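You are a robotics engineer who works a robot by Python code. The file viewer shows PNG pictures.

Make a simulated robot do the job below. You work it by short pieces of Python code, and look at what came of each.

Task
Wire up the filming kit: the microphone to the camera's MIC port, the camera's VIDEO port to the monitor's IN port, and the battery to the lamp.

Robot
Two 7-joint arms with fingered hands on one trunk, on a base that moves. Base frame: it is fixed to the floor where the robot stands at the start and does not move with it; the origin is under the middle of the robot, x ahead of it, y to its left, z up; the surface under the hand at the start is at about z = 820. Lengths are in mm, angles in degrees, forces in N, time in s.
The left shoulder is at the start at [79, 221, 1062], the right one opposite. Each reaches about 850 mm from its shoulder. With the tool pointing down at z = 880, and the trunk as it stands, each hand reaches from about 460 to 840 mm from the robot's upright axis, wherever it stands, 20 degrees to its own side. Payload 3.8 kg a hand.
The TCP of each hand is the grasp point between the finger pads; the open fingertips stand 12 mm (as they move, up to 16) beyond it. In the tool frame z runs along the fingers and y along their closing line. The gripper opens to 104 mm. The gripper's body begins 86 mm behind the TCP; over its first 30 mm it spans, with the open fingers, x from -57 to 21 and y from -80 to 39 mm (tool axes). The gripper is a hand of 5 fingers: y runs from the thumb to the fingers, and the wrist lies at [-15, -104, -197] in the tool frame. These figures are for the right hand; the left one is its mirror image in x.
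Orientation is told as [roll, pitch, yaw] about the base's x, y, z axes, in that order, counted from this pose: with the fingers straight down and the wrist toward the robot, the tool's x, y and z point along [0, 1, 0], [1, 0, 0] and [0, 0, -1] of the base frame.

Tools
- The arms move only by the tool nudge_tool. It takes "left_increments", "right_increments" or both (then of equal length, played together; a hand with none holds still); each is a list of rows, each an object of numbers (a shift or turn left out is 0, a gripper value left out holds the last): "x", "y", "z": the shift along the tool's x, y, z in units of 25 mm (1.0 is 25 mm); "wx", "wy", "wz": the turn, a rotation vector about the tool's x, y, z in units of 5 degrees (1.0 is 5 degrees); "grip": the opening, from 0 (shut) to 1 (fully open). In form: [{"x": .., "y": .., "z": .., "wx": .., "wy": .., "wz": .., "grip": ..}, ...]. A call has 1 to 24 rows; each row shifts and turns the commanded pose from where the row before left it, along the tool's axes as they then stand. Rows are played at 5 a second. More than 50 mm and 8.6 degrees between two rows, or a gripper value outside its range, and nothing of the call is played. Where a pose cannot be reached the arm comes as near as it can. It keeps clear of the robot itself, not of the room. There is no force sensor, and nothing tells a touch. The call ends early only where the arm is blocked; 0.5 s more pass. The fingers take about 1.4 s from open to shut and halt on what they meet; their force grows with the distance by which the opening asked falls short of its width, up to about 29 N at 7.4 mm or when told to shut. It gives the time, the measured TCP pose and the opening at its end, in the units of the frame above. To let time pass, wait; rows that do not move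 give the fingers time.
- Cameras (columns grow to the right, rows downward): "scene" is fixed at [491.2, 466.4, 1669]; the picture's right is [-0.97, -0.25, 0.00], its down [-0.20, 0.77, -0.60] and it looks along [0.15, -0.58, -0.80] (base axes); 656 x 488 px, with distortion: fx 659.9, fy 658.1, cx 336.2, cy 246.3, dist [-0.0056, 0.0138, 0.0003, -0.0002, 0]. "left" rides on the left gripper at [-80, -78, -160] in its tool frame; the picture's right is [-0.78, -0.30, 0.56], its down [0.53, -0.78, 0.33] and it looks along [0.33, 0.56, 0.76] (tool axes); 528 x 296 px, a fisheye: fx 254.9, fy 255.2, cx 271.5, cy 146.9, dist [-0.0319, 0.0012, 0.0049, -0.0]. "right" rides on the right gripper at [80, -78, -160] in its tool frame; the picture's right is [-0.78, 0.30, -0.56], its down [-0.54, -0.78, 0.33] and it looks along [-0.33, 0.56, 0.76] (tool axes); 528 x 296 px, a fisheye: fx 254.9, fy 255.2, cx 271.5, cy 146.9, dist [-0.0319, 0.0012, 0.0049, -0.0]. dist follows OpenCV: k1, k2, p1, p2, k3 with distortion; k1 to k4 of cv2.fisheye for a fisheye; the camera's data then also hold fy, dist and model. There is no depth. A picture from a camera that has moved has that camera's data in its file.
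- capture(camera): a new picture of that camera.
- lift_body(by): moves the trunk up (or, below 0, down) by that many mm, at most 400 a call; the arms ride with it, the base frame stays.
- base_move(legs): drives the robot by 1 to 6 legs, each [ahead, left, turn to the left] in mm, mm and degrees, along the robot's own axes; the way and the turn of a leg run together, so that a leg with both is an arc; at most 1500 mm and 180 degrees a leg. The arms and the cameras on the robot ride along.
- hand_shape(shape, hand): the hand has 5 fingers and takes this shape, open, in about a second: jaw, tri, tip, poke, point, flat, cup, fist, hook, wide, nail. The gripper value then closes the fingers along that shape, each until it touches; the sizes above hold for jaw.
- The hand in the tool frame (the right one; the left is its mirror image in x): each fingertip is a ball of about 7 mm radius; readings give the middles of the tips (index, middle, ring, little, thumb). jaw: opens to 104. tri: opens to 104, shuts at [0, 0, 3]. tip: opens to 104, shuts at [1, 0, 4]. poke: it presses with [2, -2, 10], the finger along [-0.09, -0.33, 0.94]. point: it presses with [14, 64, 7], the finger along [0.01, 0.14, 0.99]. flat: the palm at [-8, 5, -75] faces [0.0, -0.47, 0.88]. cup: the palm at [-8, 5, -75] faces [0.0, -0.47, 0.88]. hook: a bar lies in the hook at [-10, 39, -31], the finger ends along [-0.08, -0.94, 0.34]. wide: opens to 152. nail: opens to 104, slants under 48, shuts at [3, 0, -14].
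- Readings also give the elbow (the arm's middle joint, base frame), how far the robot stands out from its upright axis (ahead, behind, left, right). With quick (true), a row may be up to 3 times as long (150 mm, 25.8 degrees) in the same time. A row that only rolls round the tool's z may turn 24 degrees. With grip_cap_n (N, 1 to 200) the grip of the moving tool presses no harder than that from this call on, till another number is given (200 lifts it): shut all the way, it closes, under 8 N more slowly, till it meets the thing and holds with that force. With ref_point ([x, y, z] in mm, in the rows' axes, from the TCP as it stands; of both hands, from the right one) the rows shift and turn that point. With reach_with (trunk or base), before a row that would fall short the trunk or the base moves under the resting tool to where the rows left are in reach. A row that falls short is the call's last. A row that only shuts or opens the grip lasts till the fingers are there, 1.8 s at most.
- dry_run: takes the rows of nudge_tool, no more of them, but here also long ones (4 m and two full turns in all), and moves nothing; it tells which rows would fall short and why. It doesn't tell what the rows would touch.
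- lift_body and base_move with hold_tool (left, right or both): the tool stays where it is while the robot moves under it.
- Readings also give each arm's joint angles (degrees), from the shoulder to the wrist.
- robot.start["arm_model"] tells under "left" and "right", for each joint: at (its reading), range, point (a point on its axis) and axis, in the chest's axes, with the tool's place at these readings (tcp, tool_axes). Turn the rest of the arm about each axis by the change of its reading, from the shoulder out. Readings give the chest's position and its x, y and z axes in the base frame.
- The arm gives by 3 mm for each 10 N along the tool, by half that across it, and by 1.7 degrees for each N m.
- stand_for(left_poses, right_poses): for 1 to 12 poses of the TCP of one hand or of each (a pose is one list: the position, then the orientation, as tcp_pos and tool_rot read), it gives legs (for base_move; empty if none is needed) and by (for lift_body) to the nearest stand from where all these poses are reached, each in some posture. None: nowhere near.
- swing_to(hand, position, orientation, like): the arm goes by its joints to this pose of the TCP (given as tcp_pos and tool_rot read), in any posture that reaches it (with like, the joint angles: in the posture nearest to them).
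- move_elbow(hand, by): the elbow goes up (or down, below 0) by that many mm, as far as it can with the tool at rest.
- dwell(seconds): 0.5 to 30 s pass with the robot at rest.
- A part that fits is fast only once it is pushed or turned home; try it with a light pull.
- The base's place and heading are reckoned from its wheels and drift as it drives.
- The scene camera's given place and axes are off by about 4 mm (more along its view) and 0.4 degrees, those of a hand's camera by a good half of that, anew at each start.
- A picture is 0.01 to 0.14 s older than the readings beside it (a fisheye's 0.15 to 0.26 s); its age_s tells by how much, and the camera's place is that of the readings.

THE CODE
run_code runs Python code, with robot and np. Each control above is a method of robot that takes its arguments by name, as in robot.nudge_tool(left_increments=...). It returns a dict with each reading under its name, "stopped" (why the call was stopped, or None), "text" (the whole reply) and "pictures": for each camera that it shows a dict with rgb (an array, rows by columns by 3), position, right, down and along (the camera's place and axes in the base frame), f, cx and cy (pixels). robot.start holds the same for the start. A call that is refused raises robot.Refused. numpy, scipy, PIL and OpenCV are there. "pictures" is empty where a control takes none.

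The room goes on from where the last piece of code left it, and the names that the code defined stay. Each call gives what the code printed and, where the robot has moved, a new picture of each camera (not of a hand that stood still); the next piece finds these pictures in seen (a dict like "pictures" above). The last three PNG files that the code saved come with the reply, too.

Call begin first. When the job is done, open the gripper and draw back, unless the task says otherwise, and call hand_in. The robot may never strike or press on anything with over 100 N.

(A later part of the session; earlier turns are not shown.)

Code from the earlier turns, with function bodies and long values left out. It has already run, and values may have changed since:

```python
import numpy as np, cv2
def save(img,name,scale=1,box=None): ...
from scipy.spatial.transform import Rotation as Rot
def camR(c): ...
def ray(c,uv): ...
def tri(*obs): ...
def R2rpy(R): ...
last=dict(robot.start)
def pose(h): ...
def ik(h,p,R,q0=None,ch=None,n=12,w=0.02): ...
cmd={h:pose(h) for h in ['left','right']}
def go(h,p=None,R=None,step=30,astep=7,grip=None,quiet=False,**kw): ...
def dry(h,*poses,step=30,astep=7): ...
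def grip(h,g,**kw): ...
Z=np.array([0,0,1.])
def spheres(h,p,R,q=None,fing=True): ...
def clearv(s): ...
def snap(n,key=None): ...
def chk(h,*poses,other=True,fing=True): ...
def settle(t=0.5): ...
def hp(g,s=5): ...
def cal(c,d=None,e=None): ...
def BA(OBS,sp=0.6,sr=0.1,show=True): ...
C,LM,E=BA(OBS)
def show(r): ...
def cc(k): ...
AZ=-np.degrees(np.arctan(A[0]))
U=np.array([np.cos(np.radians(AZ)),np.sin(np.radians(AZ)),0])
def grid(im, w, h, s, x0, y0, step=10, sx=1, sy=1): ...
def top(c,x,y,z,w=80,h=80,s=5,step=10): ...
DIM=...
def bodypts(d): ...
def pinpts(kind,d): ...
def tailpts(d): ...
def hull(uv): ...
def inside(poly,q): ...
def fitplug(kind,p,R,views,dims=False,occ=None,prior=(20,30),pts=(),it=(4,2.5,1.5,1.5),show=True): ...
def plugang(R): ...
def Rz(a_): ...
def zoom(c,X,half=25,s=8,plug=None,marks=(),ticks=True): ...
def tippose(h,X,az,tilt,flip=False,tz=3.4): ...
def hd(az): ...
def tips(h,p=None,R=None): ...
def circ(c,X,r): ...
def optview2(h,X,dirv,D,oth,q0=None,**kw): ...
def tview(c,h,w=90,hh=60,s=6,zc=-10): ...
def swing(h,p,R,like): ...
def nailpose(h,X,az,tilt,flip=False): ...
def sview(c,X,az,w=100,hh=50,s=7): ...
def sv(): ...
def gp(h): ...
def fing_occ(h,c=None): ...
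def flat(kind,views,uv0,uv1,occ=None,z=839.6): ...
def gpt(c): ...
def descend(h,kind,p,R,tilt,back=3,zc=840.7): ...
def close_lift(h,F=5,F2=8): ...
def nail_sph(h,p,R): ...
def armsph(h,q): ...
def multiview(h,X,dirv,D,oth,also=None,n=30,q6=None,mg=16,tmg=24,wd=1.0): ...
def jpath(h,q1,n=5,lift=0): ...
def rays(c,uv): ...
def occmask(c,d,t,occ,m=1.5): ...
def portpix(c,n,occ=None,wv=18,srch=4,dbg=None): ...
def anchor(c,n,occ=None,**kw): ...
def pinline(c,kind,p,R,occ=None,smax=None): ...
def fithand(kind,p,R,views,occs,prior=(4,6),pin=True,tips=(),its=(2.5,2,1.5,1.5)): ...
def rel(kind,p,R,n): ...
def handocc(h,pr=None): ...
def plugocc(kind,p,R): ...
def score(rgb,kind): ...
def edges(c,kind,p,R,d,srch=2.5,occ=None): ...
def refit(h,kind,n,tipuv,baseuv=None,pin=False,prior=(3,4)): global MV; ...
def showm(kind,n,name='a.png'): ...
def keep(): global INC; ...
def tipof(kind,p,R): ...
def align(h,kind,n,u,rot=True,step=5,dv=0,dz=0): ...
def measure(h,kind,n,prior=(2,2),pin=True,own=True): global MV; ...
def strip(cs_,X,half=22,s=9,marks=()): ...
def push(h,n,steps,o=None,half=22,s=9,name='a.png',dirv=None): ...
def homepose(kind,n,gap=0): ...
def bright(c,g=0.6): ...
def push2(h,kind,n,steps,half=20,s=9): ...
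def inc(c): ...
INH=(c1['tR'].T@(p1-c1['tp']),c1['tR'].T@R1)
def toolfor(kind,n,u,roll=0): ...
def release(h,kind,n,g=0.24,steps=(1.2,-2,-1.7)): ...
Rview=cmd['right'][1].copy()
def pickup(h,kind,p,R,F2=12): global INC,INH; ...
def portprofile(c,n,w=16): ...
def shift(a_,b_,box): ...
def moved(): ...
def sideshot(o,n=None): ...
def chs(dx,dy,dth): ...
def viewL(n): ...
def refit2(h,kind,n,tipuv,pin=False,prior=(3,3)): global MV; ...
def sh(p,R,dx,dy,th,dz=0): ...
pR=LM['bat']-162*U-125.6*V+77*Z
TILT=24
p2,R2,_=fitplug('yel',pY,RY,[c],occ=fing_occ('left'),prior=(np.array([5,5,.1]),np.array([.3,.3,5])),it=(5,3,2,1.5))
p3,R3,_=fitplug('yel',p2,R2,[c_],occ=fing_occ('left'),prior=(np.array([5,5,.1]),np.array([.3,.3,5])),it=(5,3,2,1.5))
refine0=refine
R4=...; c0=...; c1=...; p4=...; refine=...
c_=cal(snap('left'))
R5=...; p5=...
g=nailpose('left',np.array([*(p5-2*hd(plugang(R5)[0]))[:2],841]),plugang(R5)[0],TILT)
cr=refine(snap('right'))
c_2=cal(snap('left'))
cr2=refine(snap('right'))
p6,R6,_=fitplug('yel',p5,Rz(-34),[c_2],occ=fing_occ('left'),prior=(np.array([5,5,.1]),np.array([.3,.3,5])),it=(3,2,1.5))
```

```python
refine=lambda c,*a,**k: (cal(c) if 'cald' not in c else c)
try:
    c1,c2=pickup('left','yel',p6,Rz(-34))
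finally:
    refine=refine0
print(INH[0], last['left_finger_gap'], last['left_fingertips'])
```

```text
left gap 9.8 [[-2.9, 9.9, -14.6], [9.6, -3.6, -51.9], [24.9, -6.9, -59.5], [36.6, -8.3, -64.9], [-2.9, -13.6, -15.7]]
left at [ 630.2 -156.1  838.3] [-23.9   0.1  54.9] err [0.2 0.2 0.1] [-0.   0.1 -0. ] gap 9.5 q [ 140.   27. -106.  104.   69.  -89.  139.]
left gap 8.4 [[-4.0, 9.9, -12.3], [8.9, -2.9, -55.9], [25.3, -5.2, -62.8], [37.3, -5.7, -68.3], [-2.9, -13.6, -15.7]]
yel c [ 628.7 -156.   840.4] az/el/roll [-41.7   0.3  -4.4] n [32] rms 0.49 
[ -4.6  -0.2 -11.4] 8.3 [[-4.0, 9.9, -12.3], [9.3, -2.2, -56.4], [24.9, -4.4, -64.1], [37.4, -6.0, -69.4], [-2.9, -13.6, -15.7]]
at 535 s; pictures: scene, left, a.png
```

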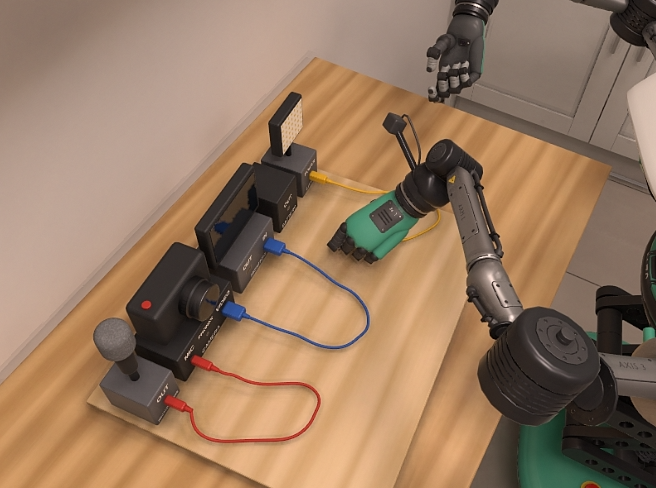

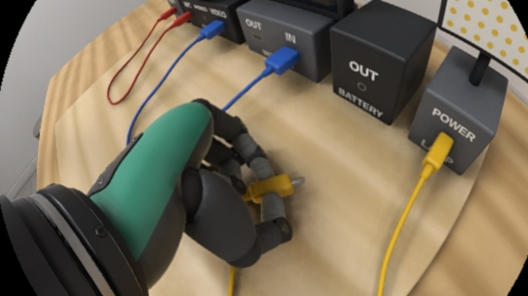

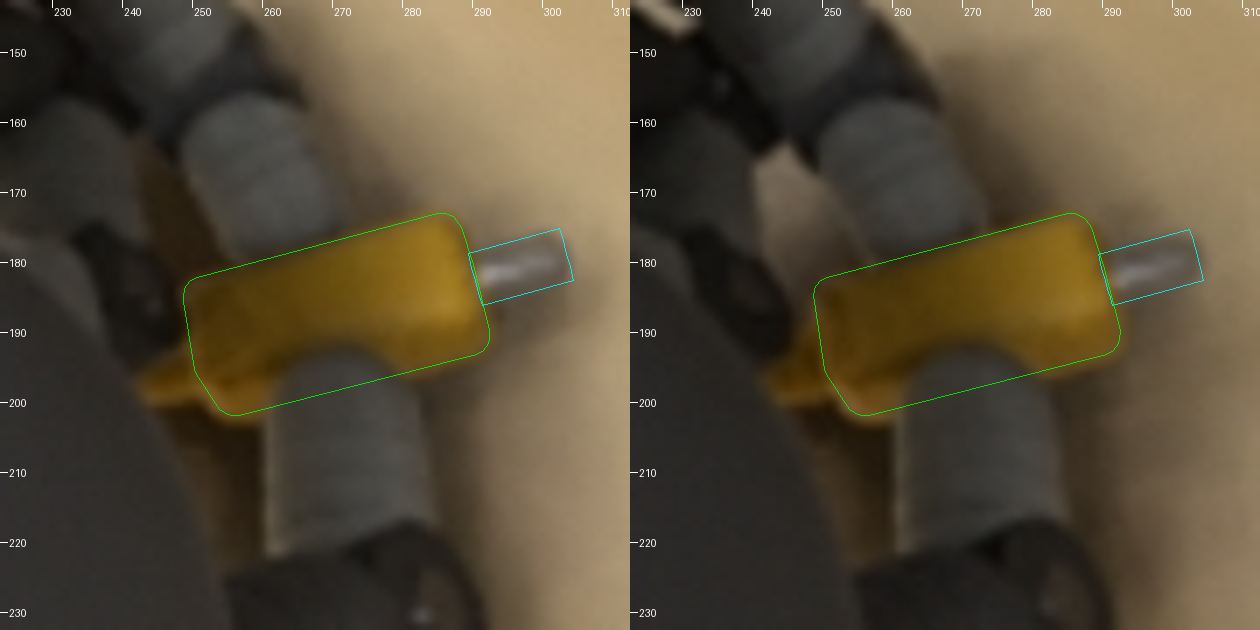

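```python
go('left',cmd['left'][0]-7.5*Z,step=4)
ims=[]
for F in (20,29):
    grip('left',0.0,grip_cap_n=F); settle(2.0); c_=cal(snap('left')); ims.append(zoom(bright(c_),gpt(c_),45,7,('yel',*inc(c_)))); print(last['left_finger_gap'],last['left_fingertips'][0],last['left_fingertips'][4])
cr2=refine(snap('right')); ims.append(zoom(bright(cr2),inc(c_)[0],21,15))
save(np.hstack(ims),'a.png')
```

```text
left at [ 628.4 -155.1  829.6] [-23.9   0.1  54.9] err [-1.6  1.2 -1.1] [-0.   0.1 -0. ] gap 8.3 q [ 139.   27. -107.  105.   68.  -89.  140.]
left gap 7.5 [[-2.4, 9.9, -13.4], [8.9, -2.6, -58.4], [24.5, -5.3, -64.8], [36.9, -6.3, -69.5], [-2.9, -13.6, -15.7]]
7.4 [-2.4, 9.9, -13.4] [-2.9, -13.6, -15.7]
left gap 7.0 [[-4.0, 9.5, -12.3], [8.9, -2.6, -58.4], [24.5, -5.3, -64.8], [36.9, -6.3, -69.5], [-1.5, -14.6, -14.8]]
6.1 [-3.0, 8.9, -12.6] [-5.5, -13.9, -13.8]
at 541 s; pictures: scene, left, a.png
```

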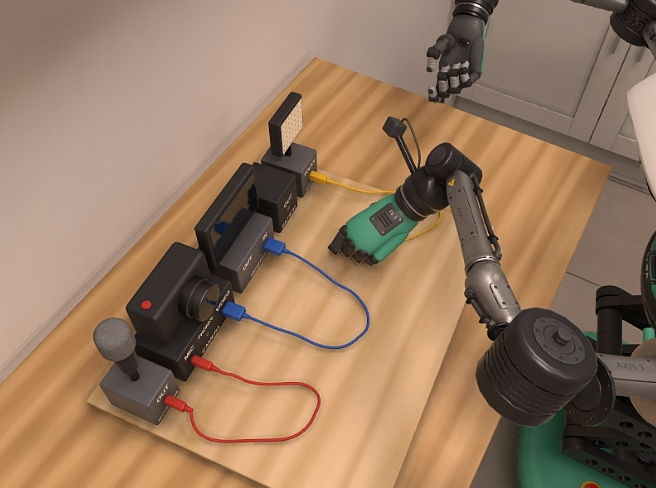

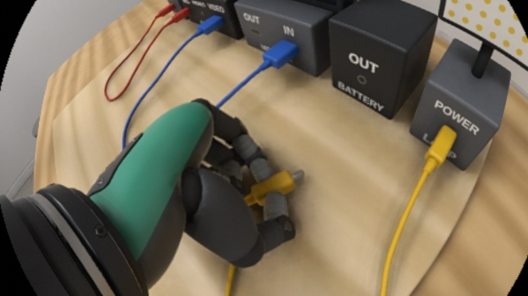

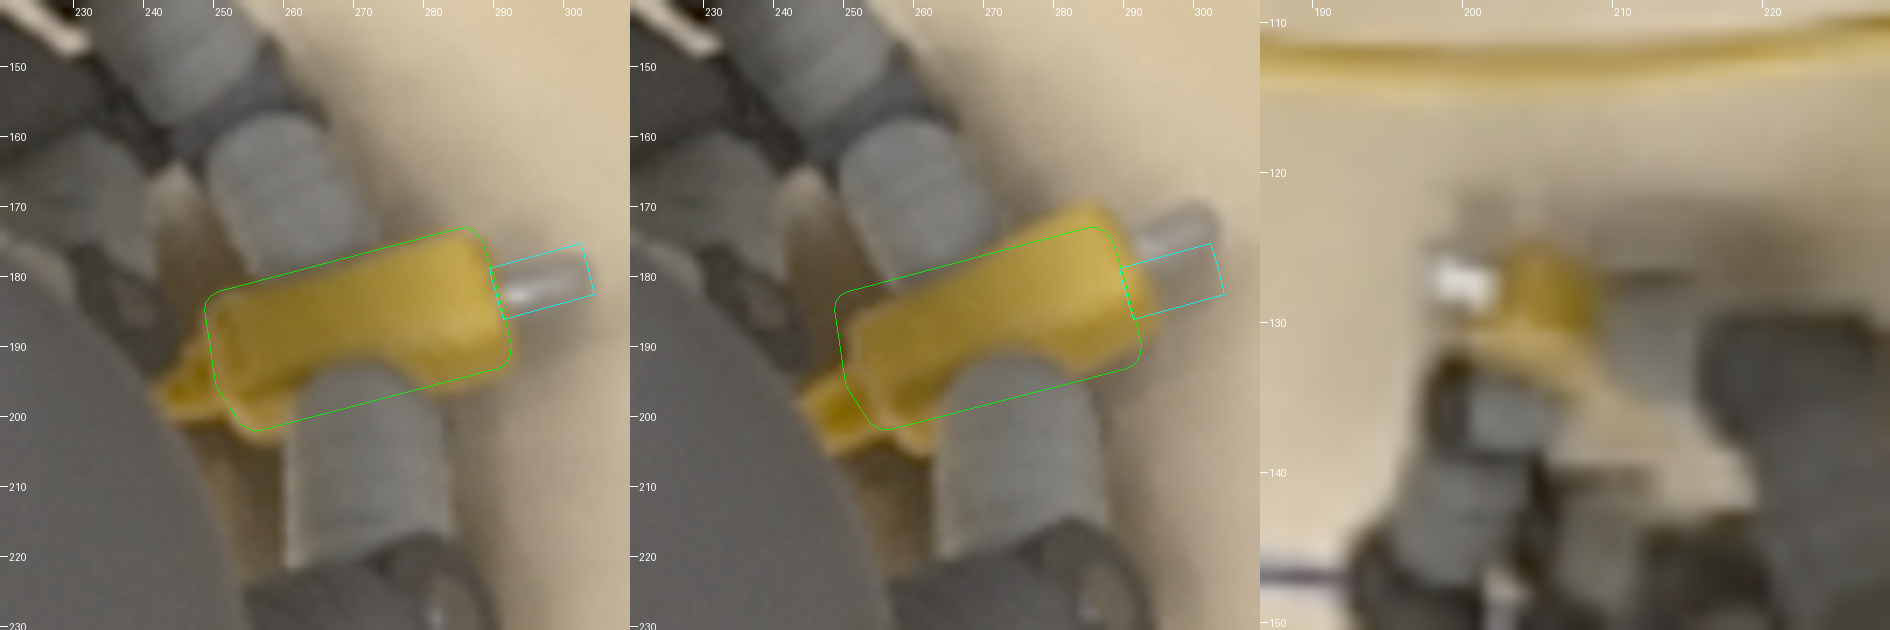

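```python
settle(2.0); print(last['left_finger_gap'],last['left_fingertips'][0],last['left_fingertips'][4])
c_a=cal(snap('left'))
go('left',cmd['left'][0]+22*Z,step=6); settle(1.5); print(last['left_finger_gap'],last['left_fingertips'][0],last['left_fingertips'][4])
c_b=cal(snap('left'))
pa,Ra=inc(c_b); Ra=Rz(10)@Ra
pb,Rb,_=fitplug('yel',pa+1.0*hd(-34),Ra,[c_b],occ=fing_occ('left',c_b),prior=(np.array([2,2,.3]),np.array([3,2,8])),it=(3,2.5,2,1.5))
INC=(camR(c_b).T@(pb-c_b['position']),camR(c_b).T@Rb); INH=(c_b['tR'].T@(pb-c_b['tp']),c_b['tR'].T@Rb); print(INH[0])
cr2=refine(snap('right'))
save(np.hstack([zoom(bright(k),gpt(k),45,7,('yel',*inc(k))) for k in (c_a,c_b)]+[zoom(bright(cr2),pb,21,15,('yel',pb,Rb))]),'a.png')
```

```text
6.1 [-3.0, 8.9, -12.6] [-5.5, -13.9, -13.8]
left at [ 629.4 -154.8  853.4] [-24.    0.1  55. ] err [-0.6  1.5  0.7] [-0.1  0.1  0.1] gap 5.9 q [ 140.   27. -105.  103.   70.  -90.  138.]
5.9 [-3.0, 8.9, -12.6] [-2.4, -13.5, -13.5]
yel c [ 629.6 -157.5  865.7] az/el/roll [-38.1   7.8  -5.6] n [45] rms 0.32 
[ -6.8  -2.1 -10.9]
at 546 s; pictures: scene, left, a.png
```

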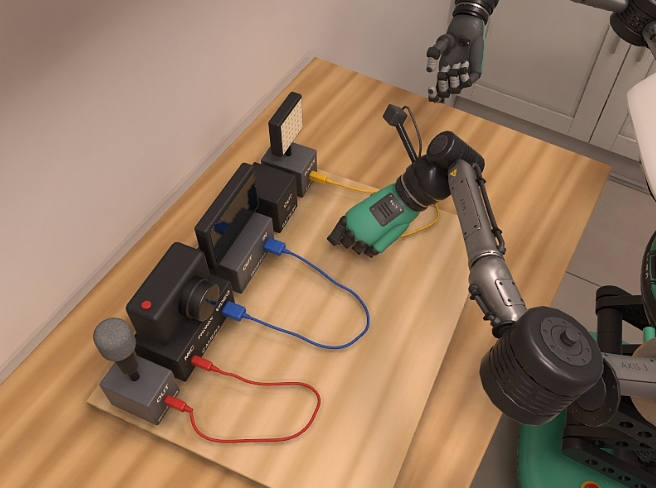

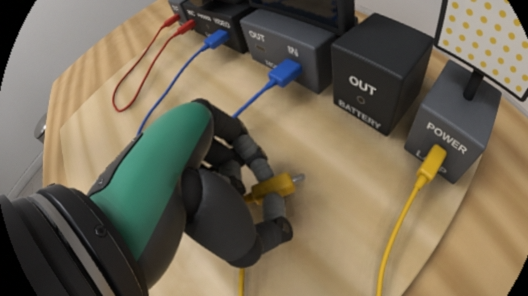

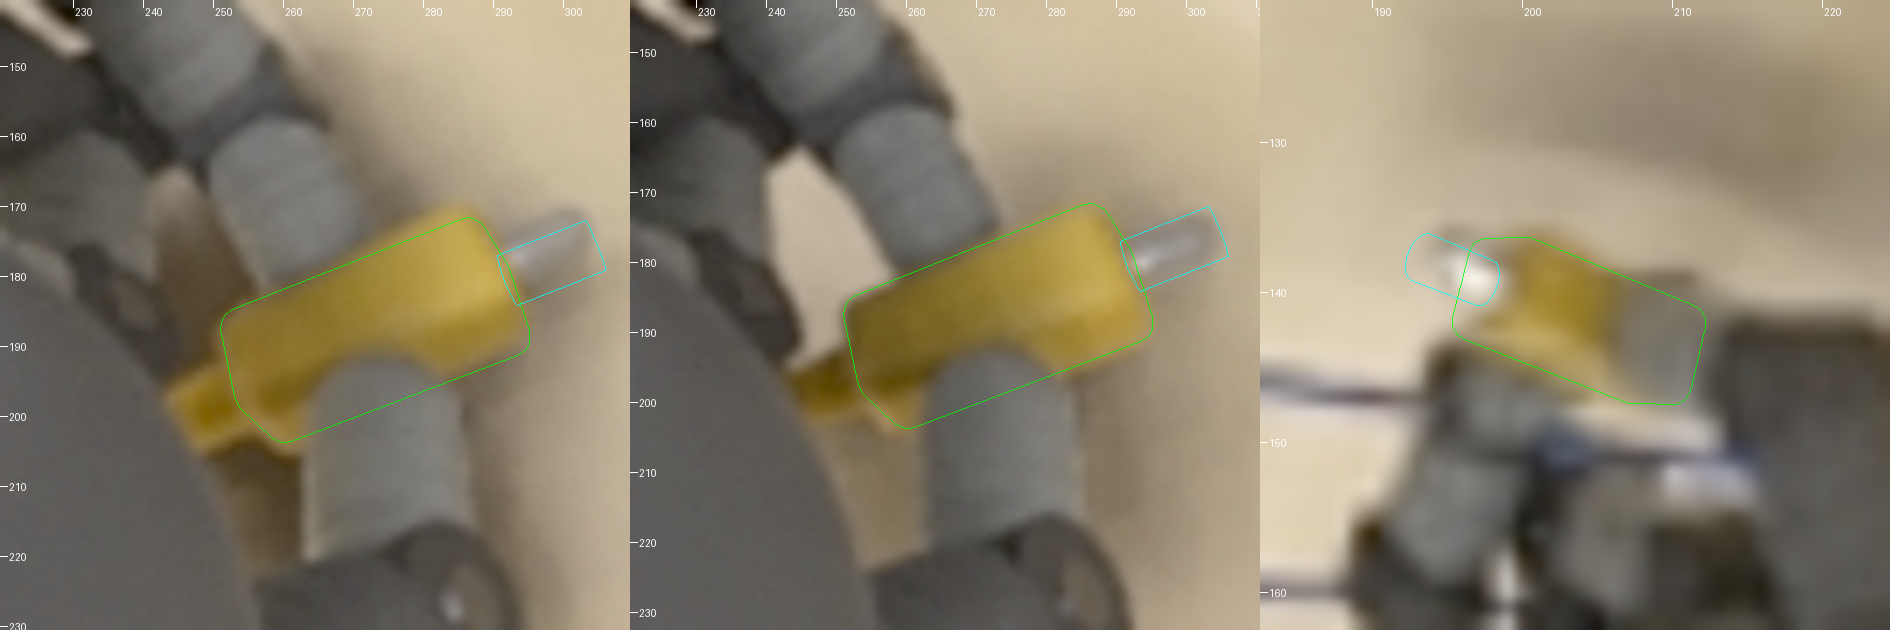

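```python
grip('left',0.0,grip_cap_n=24); settle(1.5); print(last['left_finger_gap'],last['left_fingertips'][0],last['left_fingertips'][4])
c_b=cal(snap('left')); pa,Ra=inc(c_b)
pb,Rb,_=fitplug('yel',pa,Rz(-37),[c_b],occ=fing_occ('left',c_b),prior=(np.array([2,2,.3]),np.array([2,.7,8])),it=(3,2.5,2,1.5))
INC=(camR(c_b).T@(pb-c_b['position']),camR(c_b).T@Rb); INH=(c_b['tR'].T@(pb-c_b['tp']),c_b['tR'].T@Rb); print(INH[0])
g=toolfor('yel','bat',-30); print(g[0],R2rpy(g[1]))
chk('left',g,toolfor('yel','bat',9.5),fing=False); dry('left',g,toolfor('yel','bat',15))
```

```text
left gap 5.9 [[-3.0, 8.9, -12.6], [8.9, -2.6, -58.4], [24.5, -5.3, -64.8], [36.9, -6.3, -69.5], [-2.4, -13.5, -13.5]]
6.1 [-3.0, 8.9, -12.6] [-2.4, -13.5, -13.5]
yel c [ 629.2 -157.1  865.7] az/el/roll [-35.5   0.   -6.7] n [44] rms 0.37 
[ -6.3  -2.  -11.1]
[ 678.9 -163.6  851.1] [-23.9  -6.6  81.1]
  seg table/dev/other [20. 47. 65.] ikerr 0.0 jmargin 11 q [ 137.    5. -109.   73.   73. -104.  148.]
  seg table/dev/other [20.  7. 64.] ikerr 0.0 jmargin 13 q [ 134.   -1. -111.   58.   72. -101.  140.]
at 548 s; pictures: scene
```

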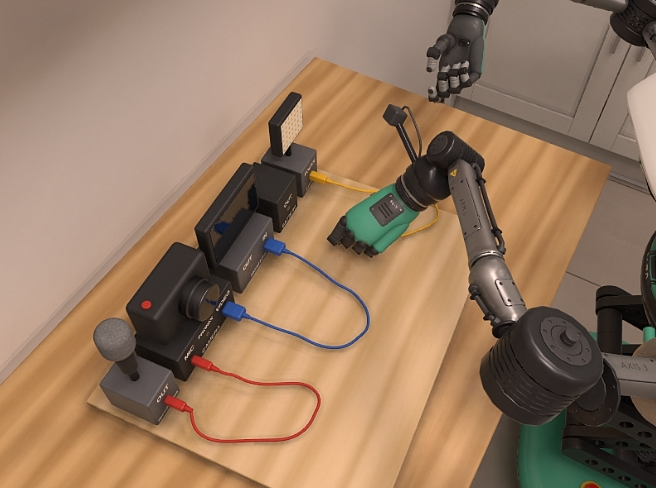

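```python
g=toolfor('yel','bat',-30,roll=-5); print(g[0],R2rpy(g[1]))
gh=toolfor('yel','bat',9.5,roll=-5); q=ik('left',*gh,q0=last['left_joint angles'])[0][0]; s=spheres('left',*gh,q,False); a_,b_=clearv(s); i=np.argsort(b_)[:6]; print(np.c_[s[i],b_[i]].round(0)); print('cam',gh[0]+gh[1]@np.array([-80,-78,-160]))
go('left',*g,step=10,astep=4); settle(0.8)
for p_ in (pR,pR+np.array([0,-15,0]),pR+np.array([0,-30,-5])):
    print(p_); chk('right',(p_,Rview),fing=False)
```

```text
[ 678.7 -164.7  850.9] [-23.9  -1.6  81.1]
[[ 718. -146.  872.   12.    7.]
 [ 702. -170.  887.   22.   10.]
 [ 706. -195.  868.   12.   12.]
 [ 694. -204.  891.   18.   16.]
 [ 703. -145.  893.   18.   16.]
 [ 704. -144.  866.   12.   21.]]
cam [ 713.1 -254.4 1027.3]
left at [ 678.7 -162.7  847.8] [-23.7  -1.6  81. ] err [ 0.   2.  -3.1] [-0.   0.2 -0.1] gap 6.1 q [ 136.    8. -107.   75.   74. -103.  148.]
[ 553.  -274.   940.5]
  seg table/dev/other [ 51. 156.   6.] ikerr 0.0 jmargin 19 q [120.  66. -84. 112. 136. -53. 148.]
[ 553.  -289.   940.5]
  seg table/dev/other [ 51. 157.  16.] ikerr 0.0 jmargin 19 q [121.  68. -84. 112. 138. -55. 146.]
[ 553.  -304.   935.5]
  seg table/dev/other [ 46. 159.  29.] ikerr 0.0 jmargin 19 q [120.  70. -84. 111. 139. -56. 143.]
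at 551 s; pictures: scene, left
```

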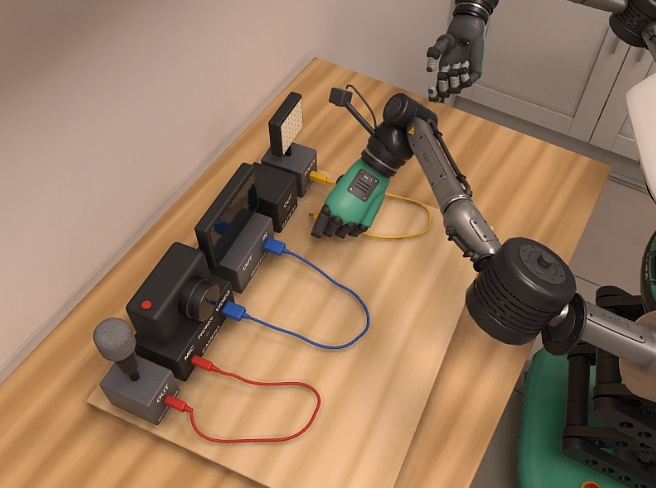

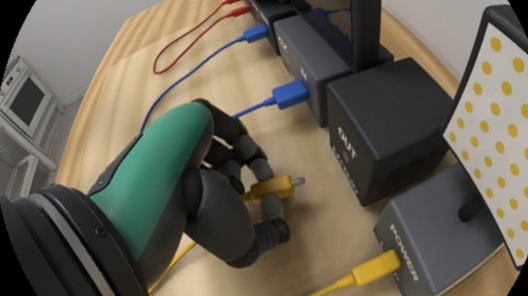

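```python
pR2=np.array([550.,-304,935]); go('right',pR2+np.array([0,-40,10]),Rview,step=20); go('right',pR2,step=10); settle(1.0)
SIDEREF=LM['bat']+20*Z
pp,RR,t=measure('left','yel','bat',prior=(3,4))
```

```text
right at [ 549.6 -344.4  943.9] [-116.9   76.5  137.8] err [-0.4 -0.4 -1.1] [ 0.2  0.1 -0.2] gap 26.5 q [123.  74. -87. 109. 143. -61. 138.]
right at [ 551.7 -303.4  934.6] [-116.8   76.5  137.9] err [ 1.7  0.6 -0.4] [ 0.2  0.2 -0.2] gap 26.5 q [126.  70. -88. 112. 140. -56. 144.]
  anchor left [-0.96, -5.14] 0.93
  anchor right [0.95, 0.51] 0.93
  fit n [31, 5] [5, 5] rms 0.87
  tip u,v,z [-33.67, -3.36, -0.19]  yaw/pitch/roll [-5.8, 8.5, -9.4]
  in-hand image shift of tip [-0.02, 0.83]
at 555 s; pictures: scene, right, a.png
```

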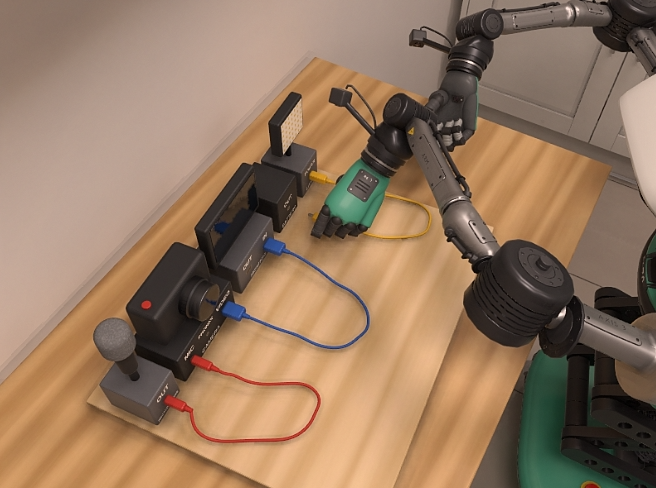

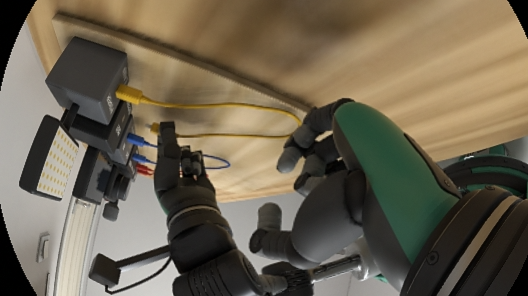

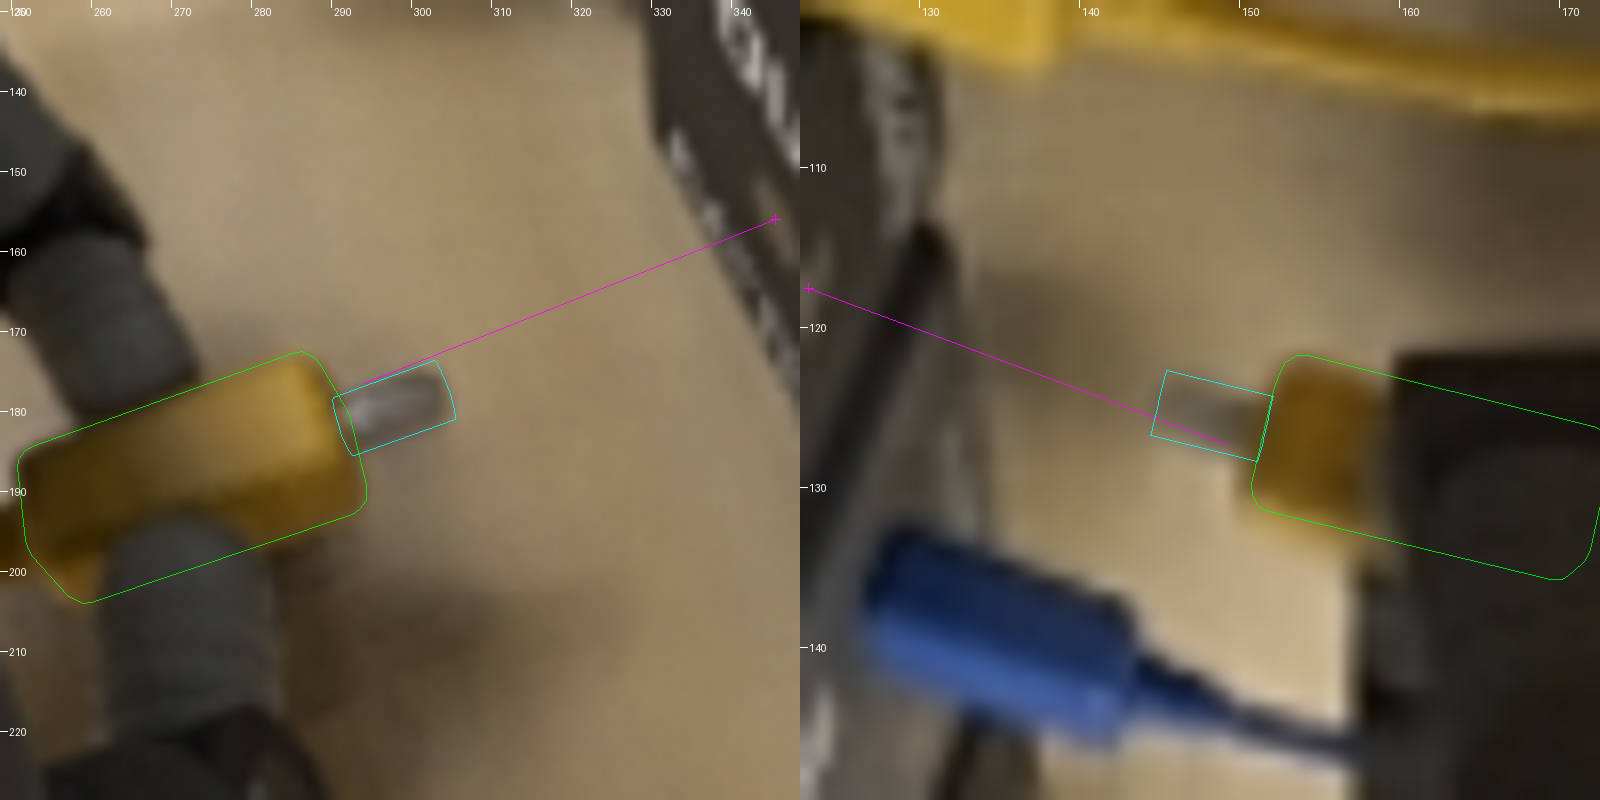

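```python
vs=MV[0]
def axl(p,R): return np.array([p+R[:,0]*s for s in np.linspace(-32,26,8)])
Rl=Rz(AZ-2)
save(np.hstack([zoom(bright(vs[0]),pp+8*U,55,8,('yel',pp,RR),marks=[axl(pp,RR)]),zoom(bright(vs[1]),pp,40,11,('yel',pp,RR),marks=[axl(pp,RR)])]),'a.png')
save(np.hstack([zoom(bright(vs[0]),pp+8*U,55,8),zoom(bright(vs[1]),pp,40,11)]),'b.png')
print(vs[0]['position']-LM['bat'],vs[1]['position']-LM['bat'])
```

```text
[-60.3 -74.2 158.9] [-135.4 -308.   112.2]
at 555 s; pictures: a.png, b.png
```

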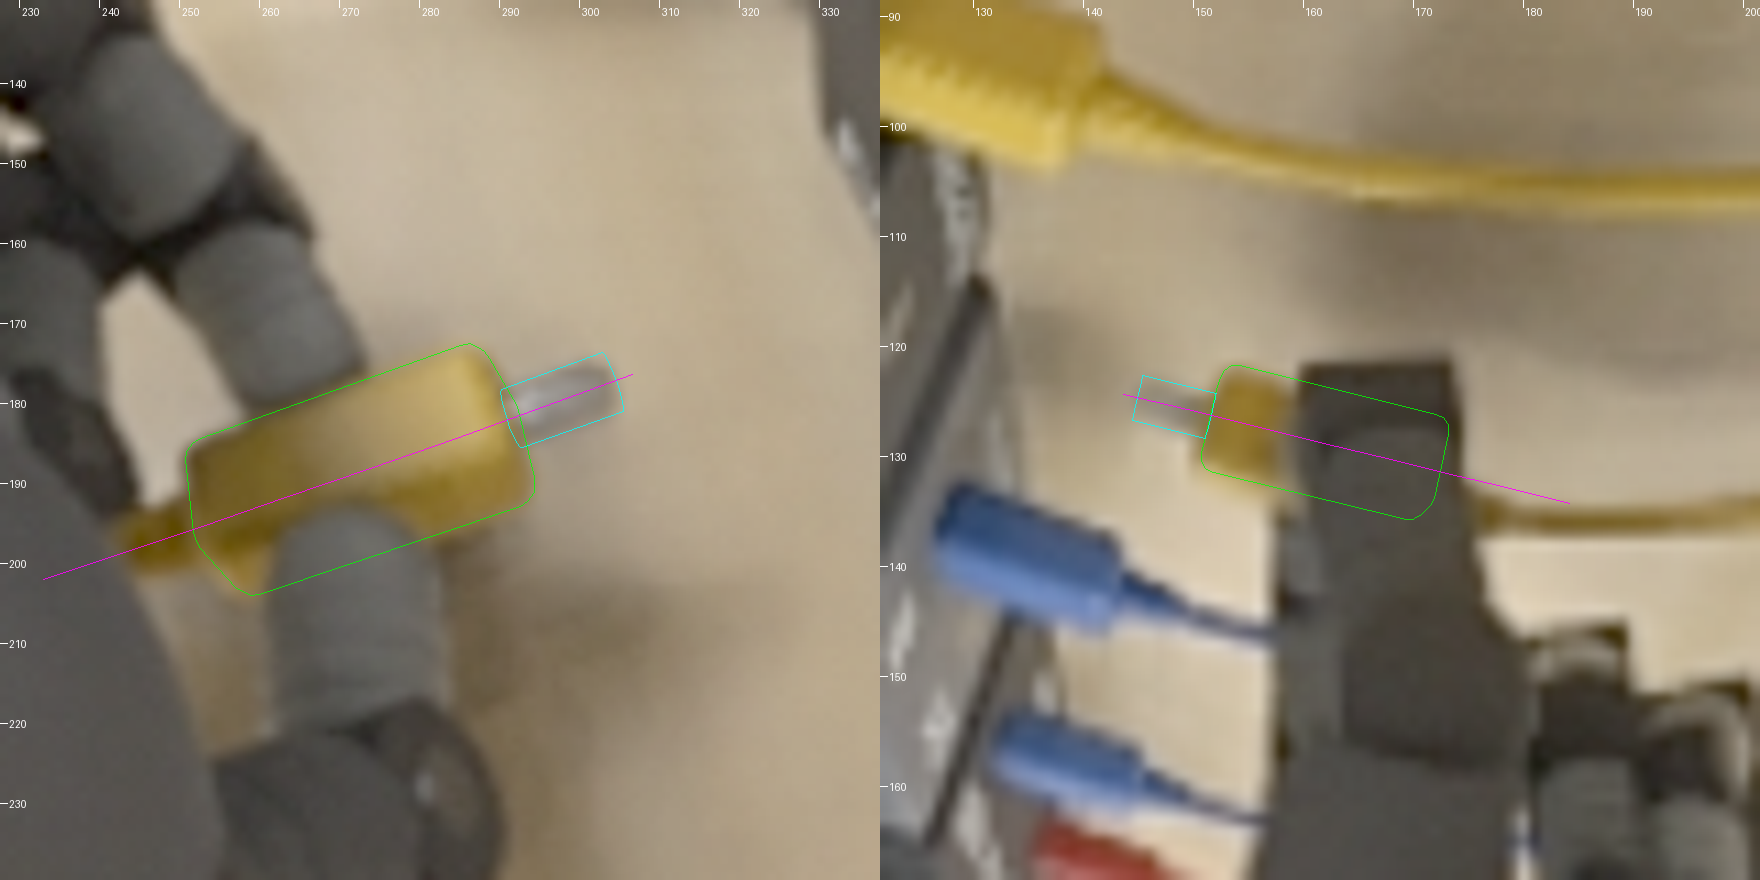

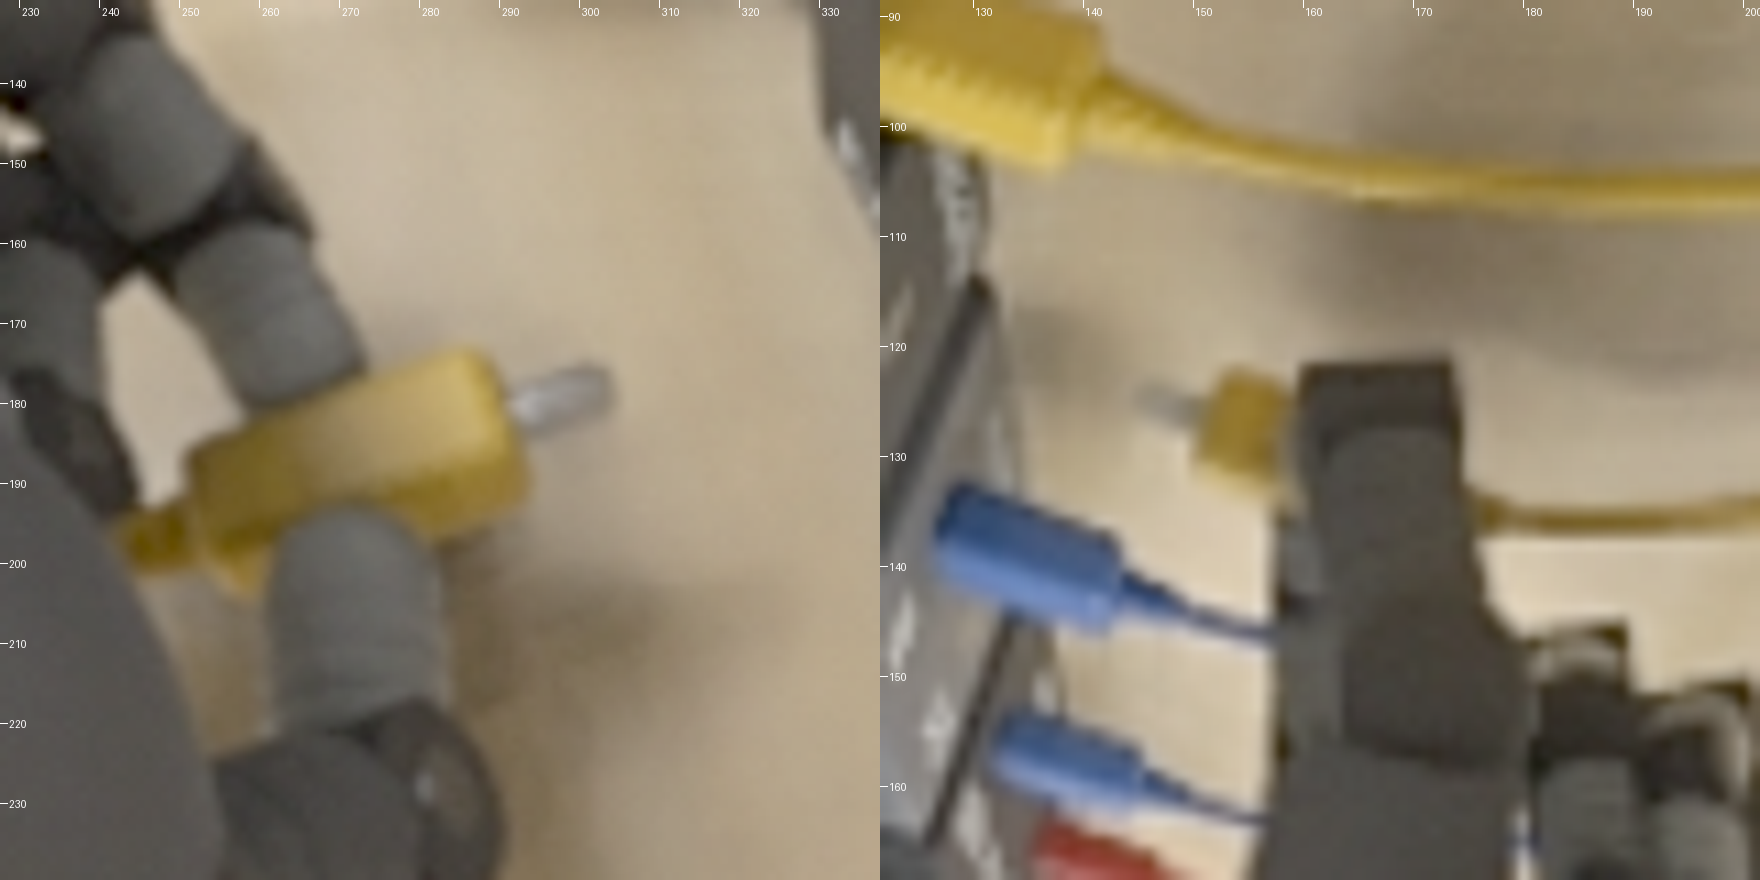

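```python
def axisfit(h,kind,n,tips,tails):
    global MV
    vs,p0,Ra=MV; d=DIM[kind]
    X,e=tri(*zip(vs,tips)); N=[np.cross(ray(c,np.array(a,float)),ray(c,np.array(b,float))) for c,a,b in zip(vs,tips,tails)]
    ax=np.cross(np.ravel(N[0]),np.ravel(N[1])); ax/=np.linalg.norm(ax); ax*=np.sign(ax@U)
    RR=Rot.align_vectors([ax],[Ra[:,0]])[0].as_matrix()@Ra; pp=X-ax*(d['L']/2+d['pl']); MV=(vs,pp,RR); print('tri err',e); t=rel(kind,pp,RR,n)
    save(np.hstack([zoom(bright(vs[0]),pp+8*U,55,8,(kind,pp,RR),marks=[axl(pp,RR),np.array([LM[n],LM[n]-40*U])]),zoom(bright(vs[1]),pp+8*U,40,11,(kind,pp,RR),marks=[axl(pp,RR),np.array([LM[n],LM[n]-40*U])])]),'a.png')
    return pp,RR,t
pp,RR,t=axisfit('left','yel','bat',[(303.7,177.6),(144.7,124.4)],[(246,197.2),(176.5,134.4)])
```

```text
tri err [array([ 0.6, -0.1]), array([0.3, 0.1])]
  tip u,v,z [-33.62, -3.39, -0.47]  yaw/pitch/roll [-4.1, 4.1, -9.5]
at 555 s; pictures: a.png
```

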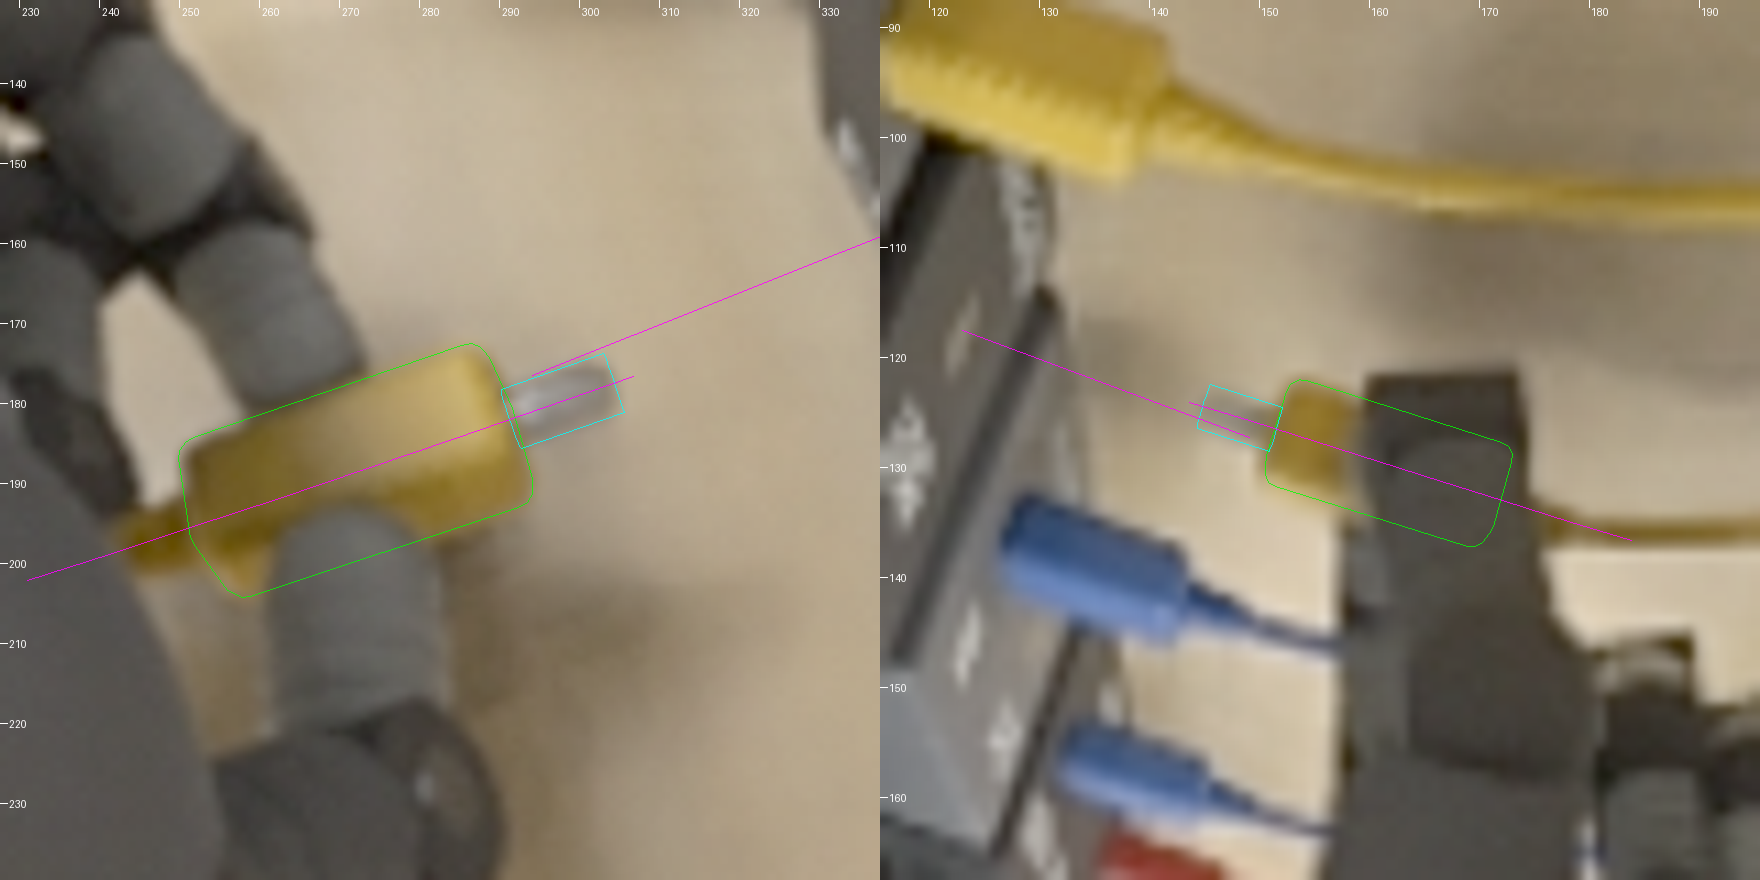

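```python
keep(); align('left','yel','bat',-19)
gh=(cmd['left'][0]+34*U,cmd['left'][1]); q=ik('left',*gh,q0=last['left_joint angles'])[0][0]; s=spheres('left',*gh,q,False); a_,b_=clearv(s); i=np.argsort(b_)[:8]; print(np.c_[s[i],b_[i]].round(0)); print('cam',gh[0]+gh[1]@np.array([-80,-78,-160]),q.round())
print(s[np.argsort(np.linalg.norm(s[:,:3]-(gh[0]+gh[1]@np.array([-80,-78,-160])),axis=1))[:2]].round())
settle(0.5); pp,RR,t=measure('left','yel','bat',prior=(2,1))
```

```text
left at [ 692.1 -164.3  851.2] [-19.8  -2.   85.1] err [-0.1  0.8 -1.7] [ 0.2 -0.   0. ] gap 6.0 q [ 136.    2. -106.   62.   77. -106.  143.]
[[ 712. -171.  891.   22.   -1.]
 [ 726. -146.  874.   12.   -0.]
 [ 717. -195.  871.   12.    1.]
 [ 707. -205.  894.   18.    3.]
 [ 713. -146.  896.   18.    7.]
 [ 687. -195.  924.   32.   11.]
 [ 712. -145.  869.   12.   14.]
 [ 693. -150.  921.   30.   14.]]
cam [ 739.6 -255.6 1028. ] [ 133.   -5. -108.   45.   76. -103.  135.]
[[ 740. -264. 1039.   28.]
 [ 697. -252. 1014.   14.]]
  anchor left [-0.13, -5.32] 0.79
  anchor right [0.94, 0.53] 0.91
  fit n [32, 0] [4, 1] rms 0.73
  tip u,v,z [-18.44, -0.4, 1.16]  yaw/pitch/roll [-0.2, 1.6, -9.4]
  in-hand image shift of tip [0.39, -0.24]
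at 557 s; pictures: scene, left, a.png
```

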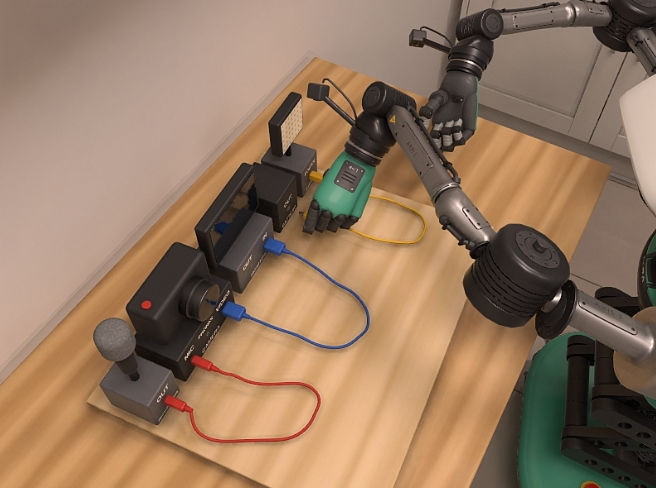

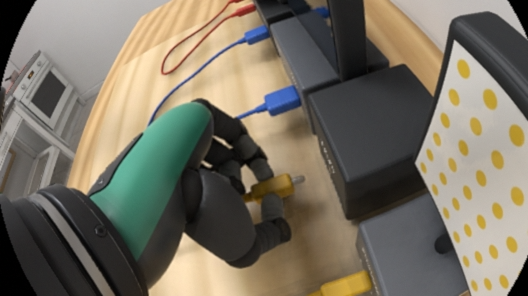

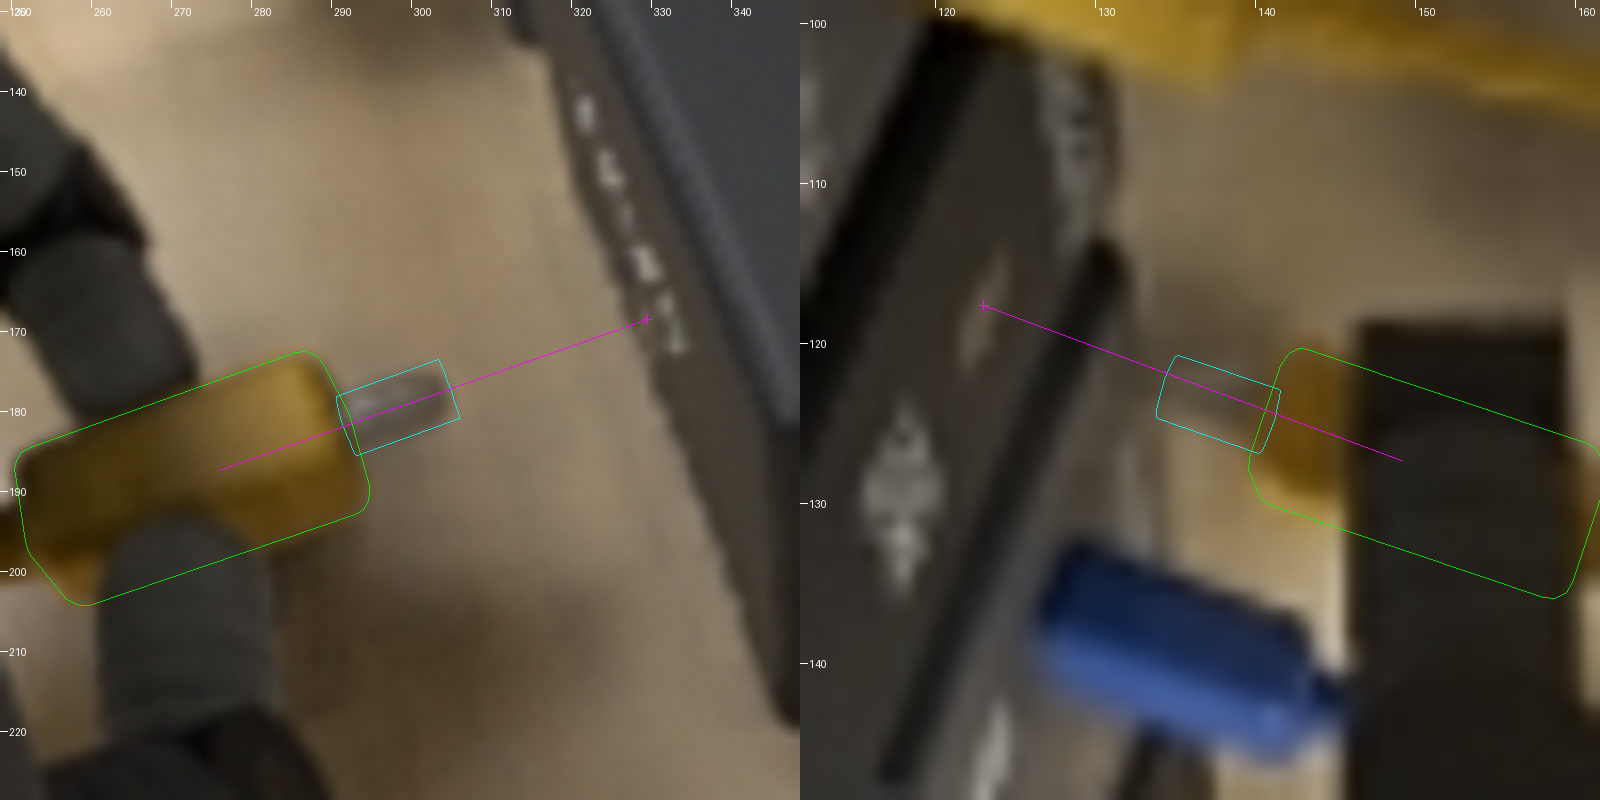

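```python
vs=MV[0]
portprofile(vs[0],'bat',10)
save(np.hstack([zoom(bright(vs[0]),LM['bat']-12*U,32,14),zoom(bright(vs[1]),LM['bat']-20*U,25,18)[:896]]),'b.png')
```

```text
  port ends v -3.5 2.75 centre -0.375 contrast 25.0
[ 73.  74.  76.  76.  76.  77.  84.  92.  97. 101. 106. 104.  93.  86.  82.  77.  78.  79.  80.  79.  77.]
at 557 s; pictures: b.png
```

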